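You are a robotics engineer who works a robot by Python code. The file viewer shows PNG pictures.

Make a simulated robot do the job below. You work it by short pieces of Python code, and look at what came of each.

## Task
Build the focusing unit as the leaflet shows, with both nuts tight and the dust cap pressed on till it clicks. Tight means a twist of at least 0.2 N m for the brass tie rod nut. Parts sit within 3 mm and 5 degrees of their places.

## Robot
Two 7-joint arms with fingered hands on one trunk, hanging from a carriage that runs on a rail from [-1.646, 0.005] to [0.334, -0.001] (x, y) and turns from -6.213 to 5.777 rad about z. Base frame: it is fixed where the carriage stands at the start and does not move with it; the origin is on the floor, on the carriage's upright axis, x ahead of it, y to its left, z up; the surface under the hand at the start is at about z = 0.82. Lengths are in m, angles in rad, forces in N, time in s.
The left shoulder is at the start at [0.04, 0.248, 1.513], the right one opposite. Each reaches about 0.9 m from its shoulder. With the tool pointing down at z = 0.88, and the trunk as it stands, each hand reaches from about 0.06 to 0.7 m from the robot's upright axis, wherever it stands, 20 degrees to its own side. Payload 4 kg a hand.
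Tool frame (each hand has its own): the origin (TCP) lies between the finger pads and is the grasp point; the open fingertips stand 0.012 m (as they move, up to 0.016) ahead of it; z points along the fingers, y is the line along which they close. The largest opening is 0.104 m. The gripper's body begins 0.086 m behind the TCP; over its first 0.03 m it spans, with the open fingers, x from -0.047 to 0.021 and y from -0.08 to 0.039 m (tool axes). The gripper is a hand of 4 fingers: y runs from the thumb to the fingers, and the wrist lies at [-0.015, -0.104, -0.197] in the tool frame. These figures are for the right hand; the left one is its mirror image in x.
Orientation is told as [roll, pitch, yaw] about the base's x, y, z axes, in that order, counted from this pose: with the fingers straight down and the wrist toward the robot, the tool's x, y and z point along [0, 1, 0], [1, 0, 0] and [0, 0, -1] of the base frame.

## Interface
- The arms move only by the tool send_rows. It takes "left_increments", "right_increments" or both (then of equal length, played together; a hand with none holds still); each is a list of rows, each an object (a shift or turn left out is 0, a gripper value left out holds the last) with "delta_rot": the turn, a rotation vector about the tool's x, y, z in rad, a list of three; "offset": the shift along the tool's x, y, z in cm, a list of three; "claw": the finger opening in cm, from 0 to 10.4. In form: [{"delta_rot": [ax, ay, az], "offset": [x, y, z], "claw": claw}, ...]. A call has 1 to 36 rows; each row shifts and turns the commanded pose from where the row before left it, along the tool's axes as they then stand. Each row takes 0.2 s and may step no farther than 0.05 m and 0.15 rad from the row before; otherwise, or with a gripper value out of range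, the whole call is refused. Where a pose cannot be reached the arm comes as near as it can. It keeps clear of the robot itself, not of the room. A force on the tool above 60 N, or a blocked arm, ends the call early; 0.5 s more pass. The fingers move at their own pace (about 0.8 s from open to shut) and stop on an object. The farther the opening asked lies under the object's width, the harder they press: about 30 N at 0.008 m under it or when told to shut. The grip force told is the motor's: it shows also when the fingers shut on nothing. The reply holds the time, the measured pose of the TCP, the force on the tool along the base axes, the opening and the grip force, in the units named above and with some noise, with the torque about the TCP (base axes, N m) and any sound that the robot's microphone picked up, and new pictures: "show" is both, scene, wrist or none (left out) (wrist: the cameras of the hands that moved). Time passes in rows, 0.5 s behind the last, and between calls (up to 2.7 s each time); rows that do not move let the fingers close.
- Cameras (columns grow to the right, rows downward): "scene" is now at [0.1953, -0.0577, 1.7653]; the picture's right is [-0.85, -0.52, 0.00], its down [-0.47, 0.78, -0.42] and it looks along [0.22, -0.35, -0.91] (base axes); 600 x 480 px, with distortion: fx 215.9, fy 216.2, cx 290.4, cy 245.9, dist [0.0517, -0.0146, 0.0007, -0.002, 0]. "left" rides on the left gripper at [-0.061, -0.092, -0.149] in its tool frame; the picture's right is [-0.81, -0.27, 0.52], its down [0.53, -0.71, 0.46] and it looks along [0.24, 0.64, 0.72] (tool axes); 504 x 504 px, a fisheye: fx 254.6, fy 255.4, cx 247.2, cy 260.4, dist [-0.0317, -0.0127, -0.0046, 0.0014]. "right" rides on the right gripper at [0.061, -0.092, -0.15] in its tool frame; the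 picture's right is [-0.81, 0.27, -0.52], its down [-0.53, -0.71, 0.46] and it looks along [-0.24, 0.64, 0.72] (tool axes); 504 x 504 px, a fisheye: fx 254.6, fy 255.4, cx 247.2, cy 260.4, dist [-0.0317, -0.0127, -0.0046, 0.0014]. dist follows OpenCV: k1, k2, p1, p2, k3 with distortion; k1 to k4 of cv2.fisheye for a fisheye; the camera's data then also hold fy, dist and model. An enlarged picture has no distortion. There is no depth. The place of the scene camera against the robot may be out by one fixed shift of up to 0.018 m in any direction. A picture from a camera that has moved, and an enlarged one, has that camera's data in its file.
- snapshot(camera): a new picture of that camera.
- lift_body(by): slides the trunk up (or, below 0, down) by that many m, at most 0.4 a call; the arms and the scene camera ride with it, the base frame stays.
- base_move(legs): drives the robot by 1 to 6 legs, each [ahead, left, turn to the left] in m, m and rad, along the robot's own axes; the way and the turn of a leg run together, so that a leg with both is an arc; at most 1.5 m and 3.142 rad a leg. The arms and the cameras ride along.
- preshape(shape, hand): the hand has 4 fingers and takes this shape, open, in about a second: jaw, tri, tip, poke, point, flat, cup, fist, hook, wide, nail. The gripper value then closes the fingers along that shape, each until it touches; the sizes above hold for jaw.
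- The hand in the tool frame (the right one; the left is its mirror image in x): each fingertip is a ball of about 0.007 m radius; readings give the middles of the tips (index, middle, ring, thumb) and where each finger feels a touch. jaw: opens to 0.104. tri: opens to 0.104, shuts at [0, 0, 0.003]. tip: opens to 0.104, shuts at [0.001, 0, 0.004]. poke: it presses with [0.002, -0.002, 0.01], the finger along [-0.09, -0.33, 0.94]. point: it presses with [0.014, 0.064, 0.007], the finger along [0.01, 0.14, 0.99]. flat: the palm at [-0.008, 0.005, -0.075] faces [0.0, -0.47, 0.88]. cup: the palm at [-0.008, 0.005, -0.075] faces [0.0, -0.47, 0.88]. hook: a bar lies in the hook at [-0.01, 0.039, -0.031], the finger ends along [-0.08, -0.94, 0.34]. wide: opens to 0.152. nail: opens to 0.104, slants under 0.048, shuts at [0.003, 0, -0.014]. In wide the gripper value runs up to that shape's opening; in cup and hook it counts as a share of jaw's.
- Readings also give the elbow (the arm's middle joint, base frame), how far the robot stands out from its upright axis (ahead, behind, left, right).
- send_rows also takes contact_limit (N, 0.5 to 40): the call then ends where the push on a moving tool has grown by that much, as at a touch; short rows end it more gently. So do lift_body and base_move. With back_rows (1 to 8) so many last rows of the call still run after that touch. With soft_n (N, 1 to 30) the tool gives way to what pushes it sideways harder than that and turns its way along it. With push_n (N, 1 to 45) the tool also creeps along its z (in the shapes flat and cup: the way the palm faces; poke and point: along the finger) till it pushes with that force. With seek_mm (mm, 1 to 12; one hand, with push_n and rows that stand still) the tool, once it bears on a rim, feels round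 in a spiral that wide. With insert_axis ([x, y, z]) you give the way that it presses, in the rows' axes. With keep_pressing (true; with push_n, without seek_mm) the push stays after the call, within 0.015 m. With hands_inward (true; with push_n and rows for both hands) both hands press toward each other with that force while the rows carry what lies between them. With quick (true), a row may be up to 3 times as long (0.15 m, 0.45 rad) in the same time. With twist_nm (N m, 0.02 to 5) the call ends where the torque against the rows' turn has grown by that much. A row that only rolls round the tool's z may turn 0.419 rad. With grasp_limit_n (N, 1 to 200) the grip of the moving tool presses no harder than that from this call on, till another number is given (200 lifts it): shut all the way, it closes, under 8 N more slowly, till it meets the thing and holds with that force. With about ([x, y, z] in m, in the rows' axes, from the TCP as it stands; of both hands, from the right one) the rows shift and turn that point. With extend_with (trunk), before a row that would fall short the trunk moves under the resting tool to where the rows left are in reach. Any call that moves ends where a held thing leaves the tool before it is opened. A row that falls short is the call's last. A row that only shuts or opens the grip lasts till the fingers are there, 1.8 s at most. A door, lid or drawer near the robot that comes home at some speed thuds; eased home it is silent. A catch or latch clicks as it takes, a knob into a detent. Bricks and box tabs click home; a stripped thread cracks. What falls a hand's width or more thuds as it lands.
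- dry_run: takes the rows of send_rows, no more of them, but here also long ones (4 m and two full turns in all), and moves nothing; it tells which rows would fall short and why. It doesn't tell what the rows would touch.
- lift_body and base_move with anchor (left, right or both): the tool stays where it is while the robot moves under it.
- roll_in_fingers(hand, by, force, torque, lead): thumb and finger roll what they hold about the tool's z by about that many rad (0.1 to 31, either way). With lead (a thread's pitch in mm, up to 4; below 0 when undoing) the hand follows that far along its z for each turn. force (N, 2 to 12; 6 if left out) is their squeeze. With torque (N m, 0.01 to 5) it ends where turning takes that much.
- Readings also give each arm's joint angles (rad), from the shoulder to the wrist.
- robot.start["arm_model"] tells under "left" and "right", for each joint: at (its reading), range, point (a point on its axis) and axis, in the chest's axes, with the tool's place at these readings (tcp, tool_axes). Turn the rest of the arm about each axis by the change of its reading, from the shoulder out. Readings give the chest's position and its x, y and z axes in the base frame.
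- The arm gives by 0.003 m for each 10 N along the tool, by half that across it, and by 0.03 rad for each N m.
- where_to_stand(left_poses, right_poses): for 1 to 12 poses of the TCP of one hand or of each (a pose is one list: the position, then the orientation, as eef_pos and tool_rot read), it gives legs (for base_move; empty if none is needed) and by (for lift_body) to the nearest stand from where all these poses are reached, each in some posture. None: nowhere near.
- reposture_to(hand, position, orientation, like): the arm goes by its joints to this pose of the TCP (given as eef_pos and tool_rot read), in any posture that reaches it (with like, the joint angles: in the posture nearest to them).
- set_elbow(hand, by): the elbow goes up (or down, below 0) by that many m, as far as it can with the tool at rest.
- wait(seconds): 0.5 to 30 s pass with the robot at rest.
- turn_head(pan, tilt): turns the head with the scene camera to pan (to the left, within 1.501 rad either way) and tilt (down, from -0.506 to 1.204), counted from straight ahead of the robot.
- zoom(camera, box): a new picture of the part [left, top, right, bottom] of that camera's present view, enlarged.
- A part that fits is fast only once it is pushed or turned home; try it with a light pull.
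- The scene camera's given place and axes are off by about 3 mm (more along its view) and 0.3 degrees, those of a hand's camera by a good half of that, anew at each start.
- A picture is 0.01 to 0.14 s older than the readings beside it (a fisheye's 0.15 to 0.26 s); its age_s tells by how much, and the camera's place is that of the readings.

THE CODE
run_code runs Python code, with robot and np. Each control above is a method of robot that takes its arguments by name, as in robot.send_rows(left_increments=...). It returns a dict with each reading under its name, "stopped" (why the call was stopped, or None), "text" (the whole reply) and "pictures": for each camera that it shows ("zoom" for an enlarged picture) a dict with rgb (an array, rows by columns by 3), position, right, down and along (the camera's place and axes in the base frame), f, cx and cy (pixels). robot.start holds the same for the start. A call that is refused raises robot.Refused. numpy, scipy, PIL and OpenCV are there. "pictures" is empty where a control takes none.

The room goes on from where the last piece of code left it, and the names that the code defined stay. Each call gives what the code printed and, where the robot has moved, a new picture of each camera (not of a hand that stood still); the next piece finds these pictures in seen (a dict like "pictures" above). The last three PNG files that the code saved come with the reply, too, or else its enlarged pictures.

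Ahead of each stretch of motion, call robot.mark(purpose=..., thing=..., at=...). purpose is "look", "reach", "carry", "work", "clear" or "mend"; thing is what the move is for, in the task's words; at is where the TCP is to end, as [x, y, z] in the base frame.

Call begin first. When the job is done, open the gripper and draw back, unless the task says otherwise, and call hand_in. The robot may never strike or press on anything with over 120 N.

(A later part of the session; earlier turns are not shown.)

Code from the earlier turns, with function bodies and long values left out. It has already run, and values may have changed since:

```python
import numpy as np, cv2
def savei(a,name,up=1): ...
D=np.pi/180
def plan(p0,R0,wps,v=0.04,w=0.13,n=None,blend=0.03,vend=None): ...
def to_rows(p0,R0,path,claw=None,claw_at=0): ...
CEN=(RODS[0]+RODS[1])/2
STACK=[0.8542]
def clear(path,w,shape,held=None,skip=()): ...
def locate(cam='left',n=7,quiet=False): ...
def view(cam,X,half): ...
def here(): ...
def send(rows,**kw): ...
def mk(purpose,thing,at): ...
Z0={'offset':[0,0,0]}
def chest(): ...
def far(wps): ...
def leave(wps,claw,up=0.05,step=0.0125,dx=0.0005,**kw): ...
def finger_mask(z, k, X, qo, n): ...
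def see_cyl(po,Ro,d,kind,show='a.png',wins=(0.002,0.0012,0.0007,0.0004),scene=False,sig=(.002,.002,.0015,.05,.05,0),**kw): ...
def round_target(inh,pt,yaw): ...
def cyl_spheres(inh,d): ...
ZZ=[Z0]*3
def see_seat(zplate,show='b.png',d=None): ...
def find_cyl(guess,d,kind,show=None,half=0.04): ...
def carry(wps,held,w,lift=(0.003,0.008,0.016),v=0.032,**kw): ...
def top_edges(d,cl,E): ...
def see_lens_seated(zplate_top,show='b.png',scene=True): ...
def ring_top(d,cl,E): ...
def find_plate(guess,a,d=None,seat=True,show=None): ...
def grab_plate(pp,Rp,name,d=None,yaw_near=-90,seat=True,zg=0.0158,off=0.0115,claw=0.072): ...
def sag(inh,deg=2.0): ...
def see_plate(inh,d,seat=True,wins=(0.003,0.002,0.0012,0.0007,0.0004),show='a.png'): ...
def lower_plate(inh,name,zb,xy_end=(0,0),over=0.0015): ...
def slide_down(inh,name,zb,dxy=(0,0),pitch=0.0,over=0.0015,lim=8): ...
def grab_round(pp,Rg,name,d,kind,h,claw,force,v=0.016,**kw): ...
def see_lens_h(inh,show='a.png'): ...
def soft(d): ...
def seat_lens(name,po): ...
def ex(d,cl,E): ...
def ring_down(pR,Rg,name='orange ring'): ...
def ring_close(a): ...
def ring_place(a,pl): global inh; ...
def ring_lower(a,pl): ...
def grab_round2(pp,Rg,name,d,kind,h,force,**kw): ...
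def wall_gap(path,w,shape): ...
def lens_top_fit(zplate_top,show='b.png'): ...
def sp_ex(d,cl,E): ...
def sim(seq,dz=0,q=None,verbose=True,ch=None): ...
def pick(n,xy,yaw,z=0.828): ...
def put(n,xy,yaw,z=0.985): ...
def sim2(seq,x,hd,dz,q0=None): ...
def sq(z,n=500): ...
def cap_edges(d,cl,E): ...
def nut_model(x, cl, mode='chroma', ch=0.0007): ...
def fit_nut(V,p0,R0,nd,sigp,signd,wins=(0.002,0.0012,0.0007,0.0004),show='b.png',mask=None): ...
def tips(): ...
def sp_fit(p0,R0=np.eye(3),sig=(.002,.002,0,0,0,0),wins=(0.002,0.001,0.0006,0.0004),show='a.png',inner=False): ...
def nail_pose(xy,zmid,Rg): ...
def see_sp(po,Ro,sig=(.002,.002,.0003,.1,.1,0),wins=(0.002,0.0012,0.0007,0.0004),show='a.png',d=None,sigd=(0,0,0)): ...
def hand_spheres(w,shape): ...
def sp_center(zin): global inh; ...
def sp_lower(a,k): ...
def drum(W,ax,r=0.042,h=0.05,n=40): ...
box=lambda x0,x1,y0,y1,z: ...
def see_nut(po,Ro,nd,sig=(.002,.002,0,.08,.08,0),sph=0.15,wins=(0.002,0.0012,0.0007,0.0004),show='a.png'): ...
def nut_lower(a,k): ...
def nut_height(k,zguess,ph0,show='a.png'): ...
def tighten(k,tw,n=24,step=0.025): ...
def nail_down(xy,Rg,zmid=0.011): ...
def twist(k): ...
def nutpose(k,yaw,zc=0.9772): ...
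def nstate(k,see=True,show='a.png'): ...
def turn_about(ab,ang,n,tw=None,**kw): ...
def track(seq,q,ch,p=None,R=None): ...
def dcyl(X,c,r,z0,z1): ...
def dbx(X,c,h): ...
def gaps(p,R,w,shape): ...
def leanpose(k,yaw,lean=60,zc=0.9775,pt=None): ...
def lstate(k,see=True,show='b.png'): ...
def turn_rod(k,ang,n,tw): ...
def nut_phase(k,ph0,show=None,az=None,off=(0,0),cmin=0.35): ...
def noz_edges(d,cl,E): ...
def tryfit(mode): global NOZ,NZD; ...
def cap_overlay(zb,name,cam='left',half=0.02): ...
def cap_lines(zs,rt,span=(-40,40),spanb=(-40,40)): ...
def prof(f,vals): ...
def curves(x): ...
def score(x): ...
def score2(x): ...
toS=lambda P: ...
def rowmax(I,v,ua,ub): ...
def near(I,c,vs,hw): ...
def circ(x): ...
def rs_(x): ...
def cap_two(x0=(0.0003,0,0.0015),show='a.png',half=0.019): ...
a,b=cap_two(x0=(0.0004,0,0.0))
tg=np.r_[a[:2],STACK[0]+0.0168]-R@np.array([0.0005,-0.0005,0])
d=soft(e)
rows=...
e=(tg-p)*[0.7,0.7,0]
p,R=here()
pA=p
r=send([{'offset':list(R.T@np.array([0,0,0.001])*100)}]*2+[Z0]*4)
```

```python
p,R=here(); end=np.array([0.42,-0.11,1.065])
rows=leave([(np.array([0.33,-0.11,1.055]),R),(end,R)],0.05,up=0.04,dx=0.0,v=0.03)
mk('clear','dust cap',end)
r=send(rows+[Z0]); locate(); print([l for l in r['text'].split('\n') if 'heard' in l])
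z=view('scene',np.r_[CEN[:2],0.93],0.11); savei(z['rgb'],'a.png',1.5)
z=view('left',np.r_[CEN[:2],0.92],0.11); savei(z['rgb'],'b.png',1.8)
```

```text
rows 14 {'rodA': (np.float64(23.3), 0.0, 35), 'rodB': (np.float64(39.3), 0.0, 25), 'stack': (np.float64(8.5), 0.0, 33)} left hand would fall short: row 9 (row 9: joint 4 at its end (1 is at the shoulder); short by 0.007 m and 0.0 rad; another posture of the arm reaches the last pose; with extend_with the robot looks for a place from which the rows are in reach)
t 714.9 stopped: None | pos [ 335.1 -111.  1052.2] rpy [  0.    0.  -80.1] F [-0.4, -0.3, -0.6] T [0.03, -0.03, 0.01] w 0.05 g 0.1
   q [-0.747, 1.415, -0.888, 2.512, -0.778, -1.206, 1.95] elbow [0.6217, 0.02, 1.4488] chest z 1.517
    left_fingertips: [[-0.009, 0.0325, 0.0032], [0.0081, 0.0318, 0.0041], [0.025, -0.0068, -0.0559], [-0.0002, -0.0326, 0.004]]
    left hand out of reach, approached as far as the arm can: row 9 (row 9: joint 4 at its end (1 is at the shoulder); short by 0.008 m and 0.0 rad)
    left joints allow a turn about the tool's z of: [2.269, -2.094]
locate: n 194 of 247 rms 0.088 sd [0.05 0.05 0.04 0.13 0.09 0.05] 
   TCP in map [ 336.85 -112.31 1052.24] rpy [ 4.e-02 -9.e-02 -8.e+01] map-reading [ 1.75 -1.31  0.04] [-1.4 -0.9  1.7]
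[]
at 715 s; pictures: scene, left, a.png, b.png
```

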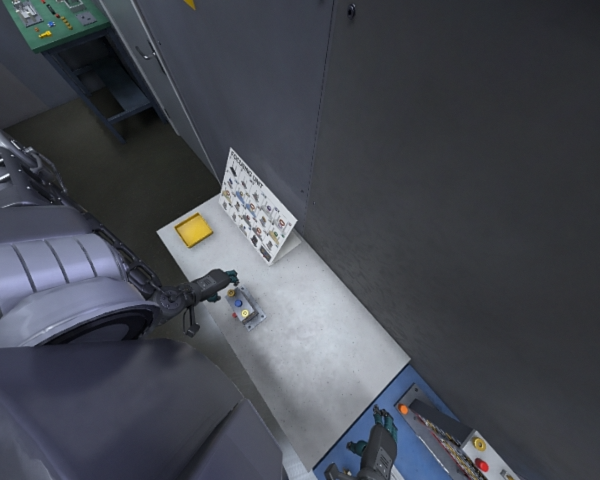

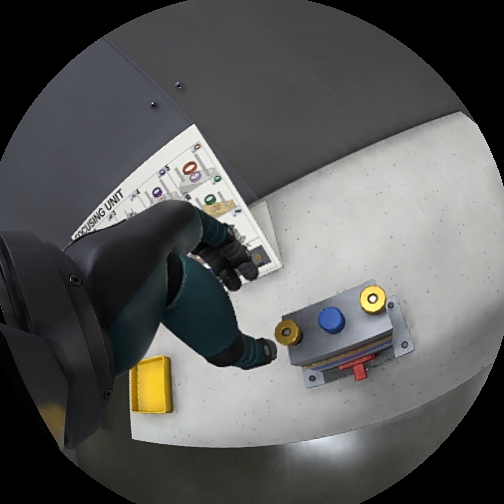

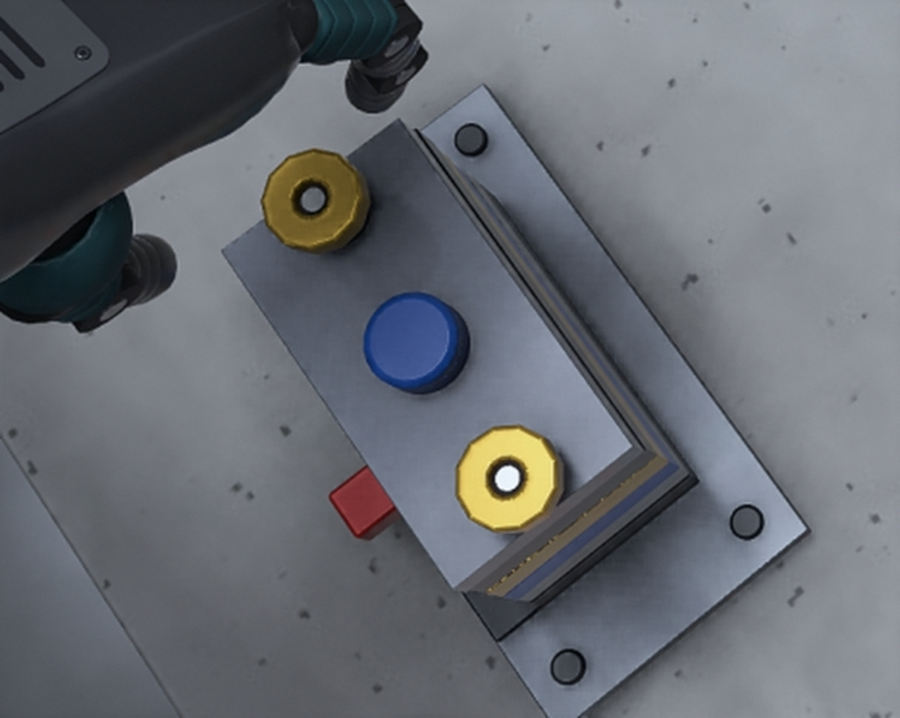

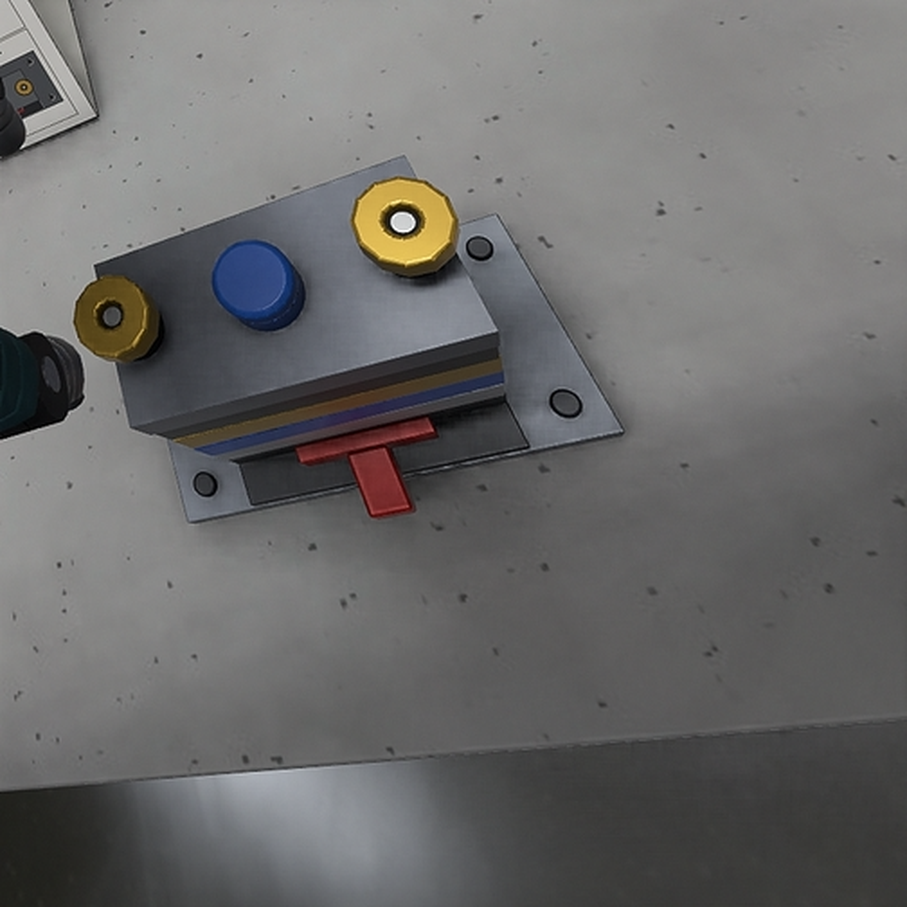

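```python
p,R=here(); end=np.array([0.47,-0.12,1.055])
path=plan(p,R,[(end,R)],v=0.03); rows=to_rows(p,R,path)+ZZ
dr=robot.dry_run(left_increments=rows)['text'].split('\n')[0]; print(dr, clear([(p,R)]+path,0.05,'tri'))
if dr.startswith('every'):
    mk('clear','dust cap',end); r=send(rows); locate(); locate('scene')
    nut_phase(0,-5.7*D); nut_phase(1,10.7*D)
    cap_two(x0=(0.0003,0.0002,0),show='c.png')
    z=view('left',np.r_[CEN[:2],0.91],0.10); savei(z['rgb'],'b.png',1.8)
    z=view('scene',np.r_[0.36,-0.2,0.88],0.3); savei(z['rgb'],'a.png',1.6)
```

```text
every row is in reach {}
t 716.7 stopped: None | pos [ 468.9 -118.1 1053.9] rpy [  0.11   0.   -80.1 ] F [-0.7, 0.3, -0.2] T [0.01, -0.01, 0.02] w 0.05 g 0.0
   q [-0.73, 1.876, -0.958, 2.381, -0.895, -1.051, 2.541] elbow [0.626, -0.0752, 1.5607] chest z 1.5171
    left_mean force: [-0.06, -0.05, -0.11]
    left_fingertips: [[-0.009, 0.0325, 0.0032], [0.0081, 0.0318, 0.0041], [0.025, -0.0068, -0.0559], [-0.0002, -0.0326, 0.004]]
    left joints allow a turn about the tool's z of: [2.618, -1.571]
locate: n 173 of 220 rms 0.083 sd [0.07 0.09 0.05 0.22 0.16 0.05] 
   TCP in map [ 469.73 -118.17 1054.32] rpy [ 5.000e-02  3.000e-02 -7.996e+01] map-reading [ 0.83 -0.07  0.42] [0.3 1.2 2.5]
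locate scene n 304 of 375 rms 0.095 [ 0.1  3.8 -7.7 -3.8  3.3 -4.2]
phase -5.6 n 180 r 12.48 centre off [-0.02  0.04] rms 0.055
phase 11.2 n 180 r 12.44 centre off [0.09 0.11] rms 0.036
fit: n 121 median mm 0.03 inl 1.0
cap [ 293.84 -111.13  959.89] axis tilt deg [-0.64 -0.63] sd [0.03 0.04 0.05 3.19 2.6 ] dims [11.95  8.   17.29]
cap - seat [0.5  0.48 0.12]
at 717 s; pictures: scene, left, c.png, b.png, a.png
```

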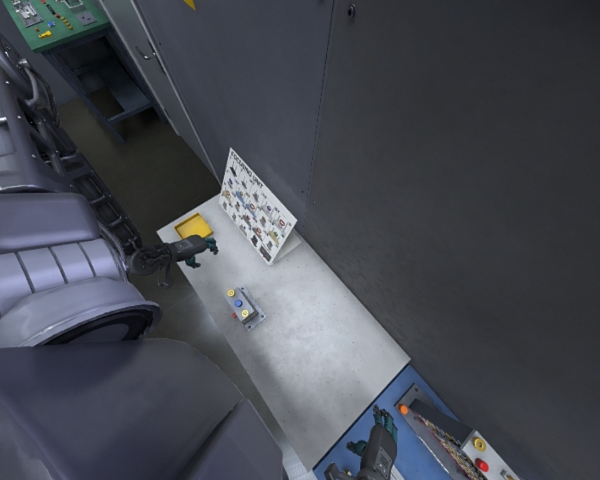

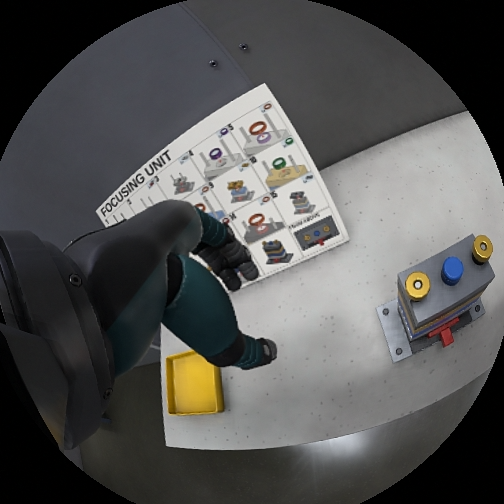

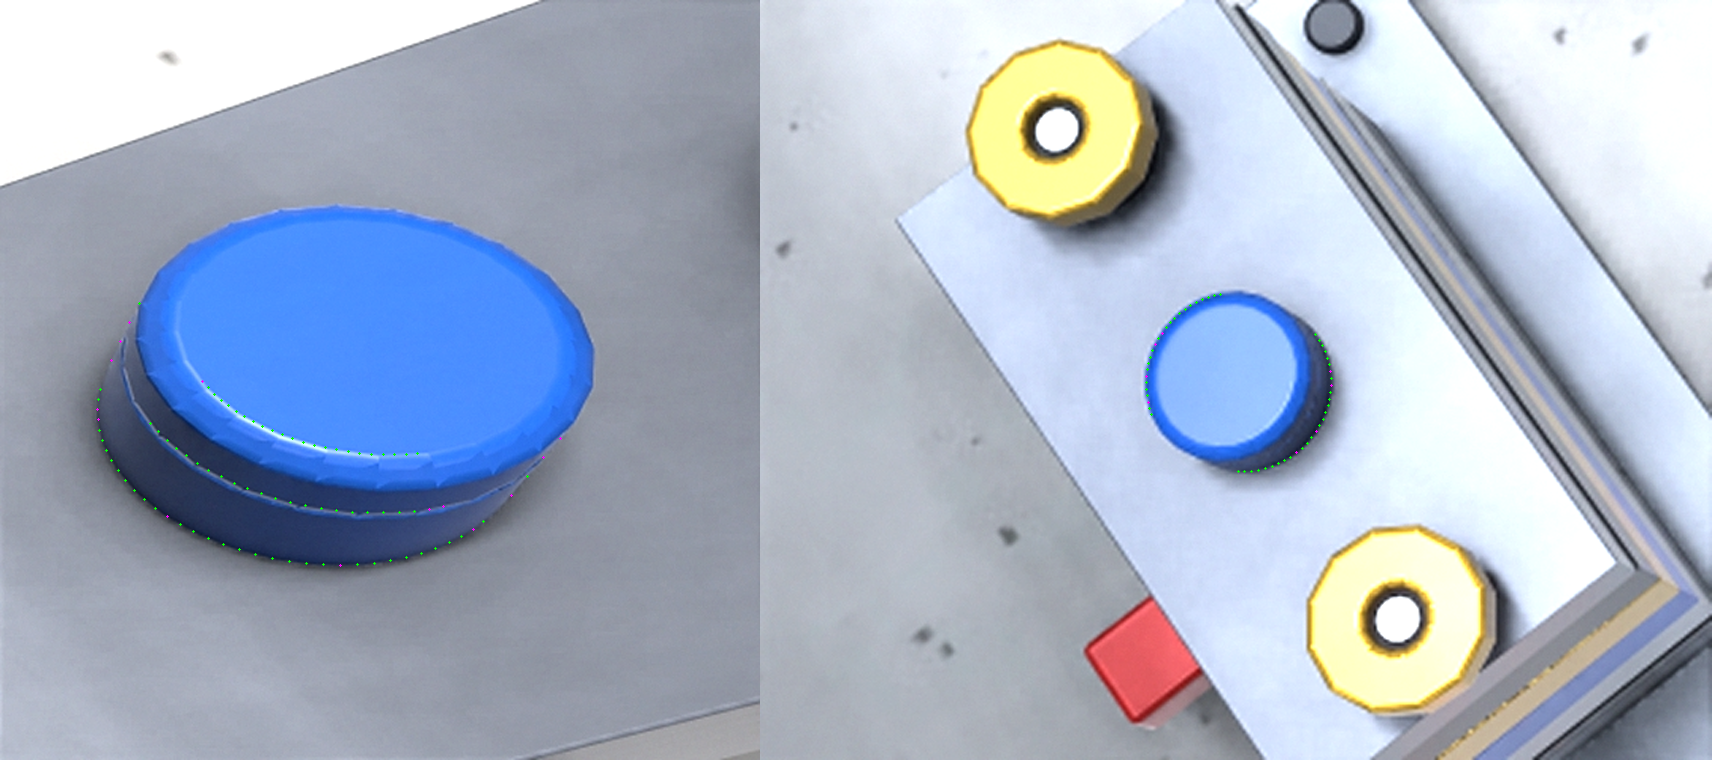

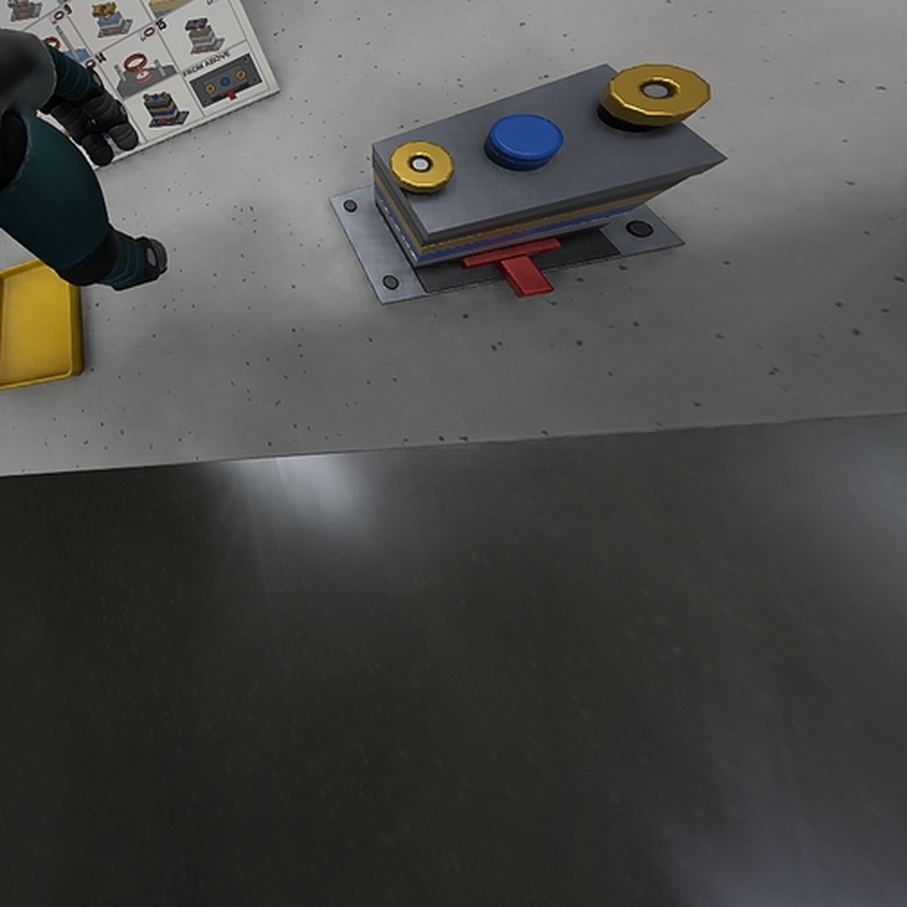

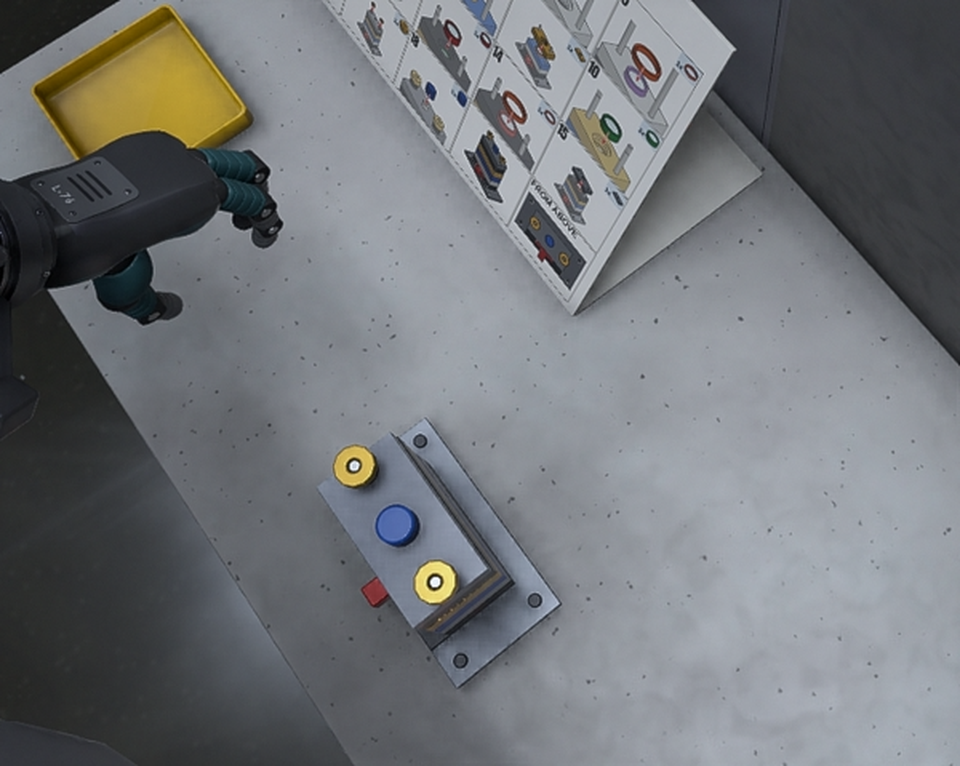

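```python
z=robot.zoom(camera='left',box=[255,205,345,275])['pictures']['zoom']; savei(z['rgb'],'a.png',2)
z=robot.zoom(camera='left',box=[385,270,485,370])['pictures']['zoom']; savei(z['rgb'],'b.png',1.6)
z=robot.zoom(camera='scene',box=[205,205,275,262])['pictures']['zoom']; savei(z['rgb'],'c.png',1.6)
```

```text
at 717 s; pictures: a.png, b.png, c.png
```

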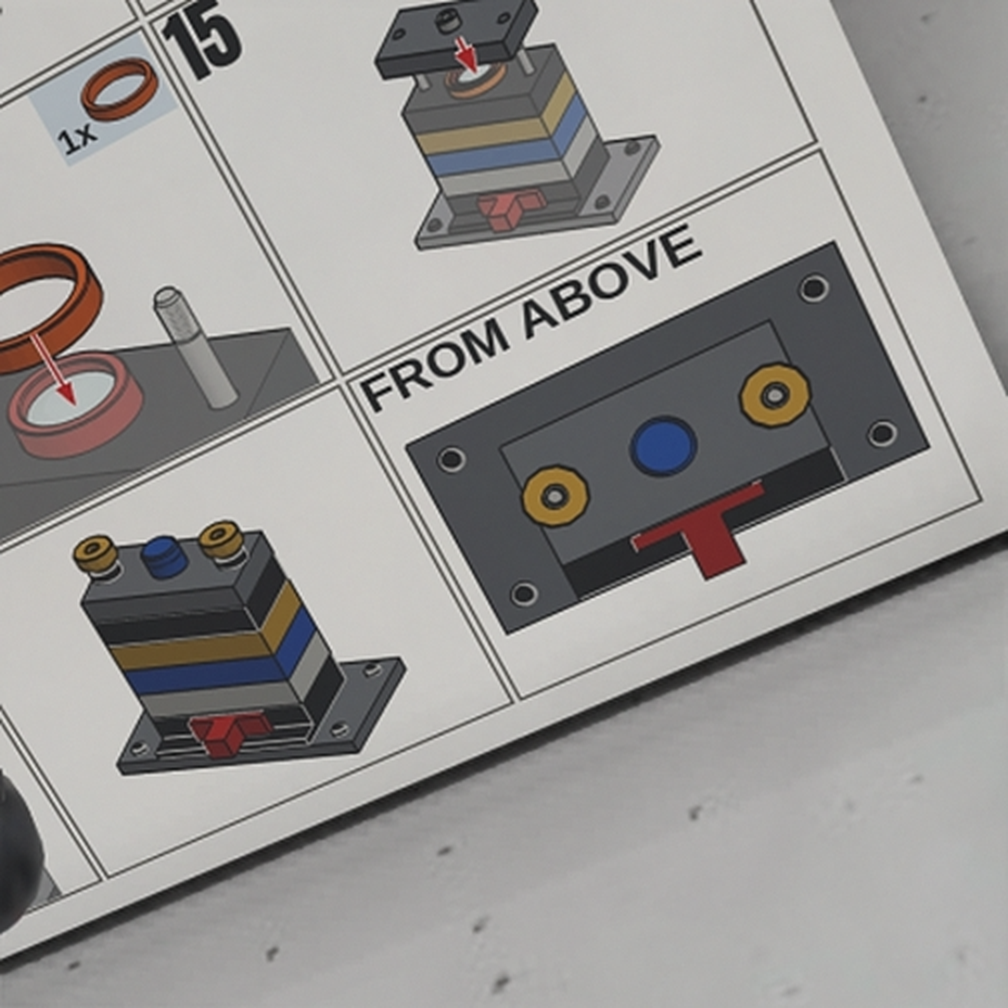

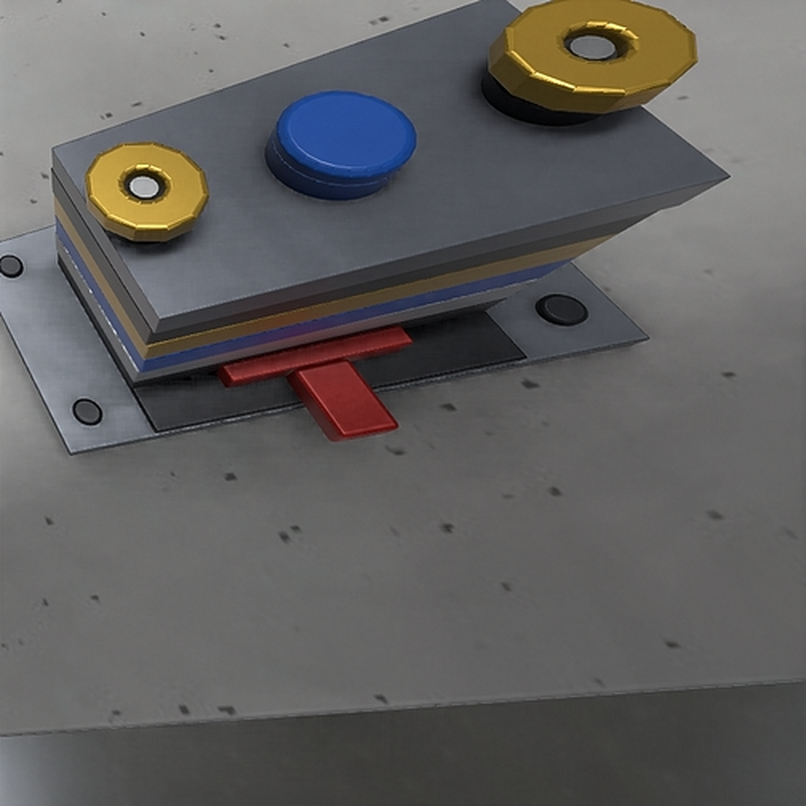

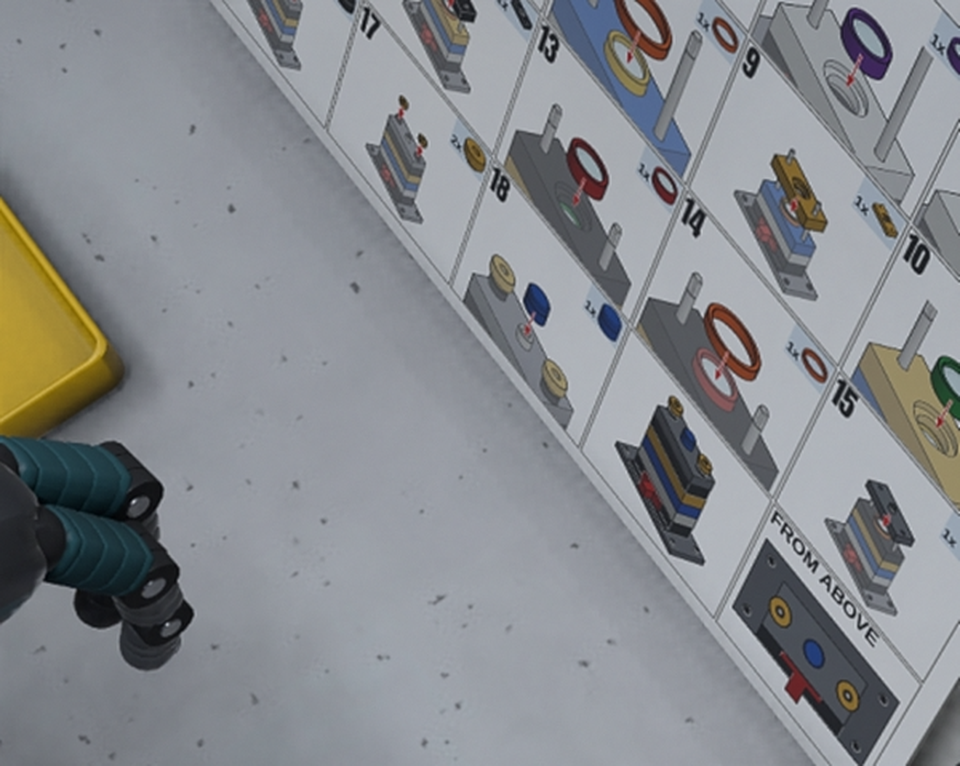

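Request:
hand_in()

```text
Handed in.
```

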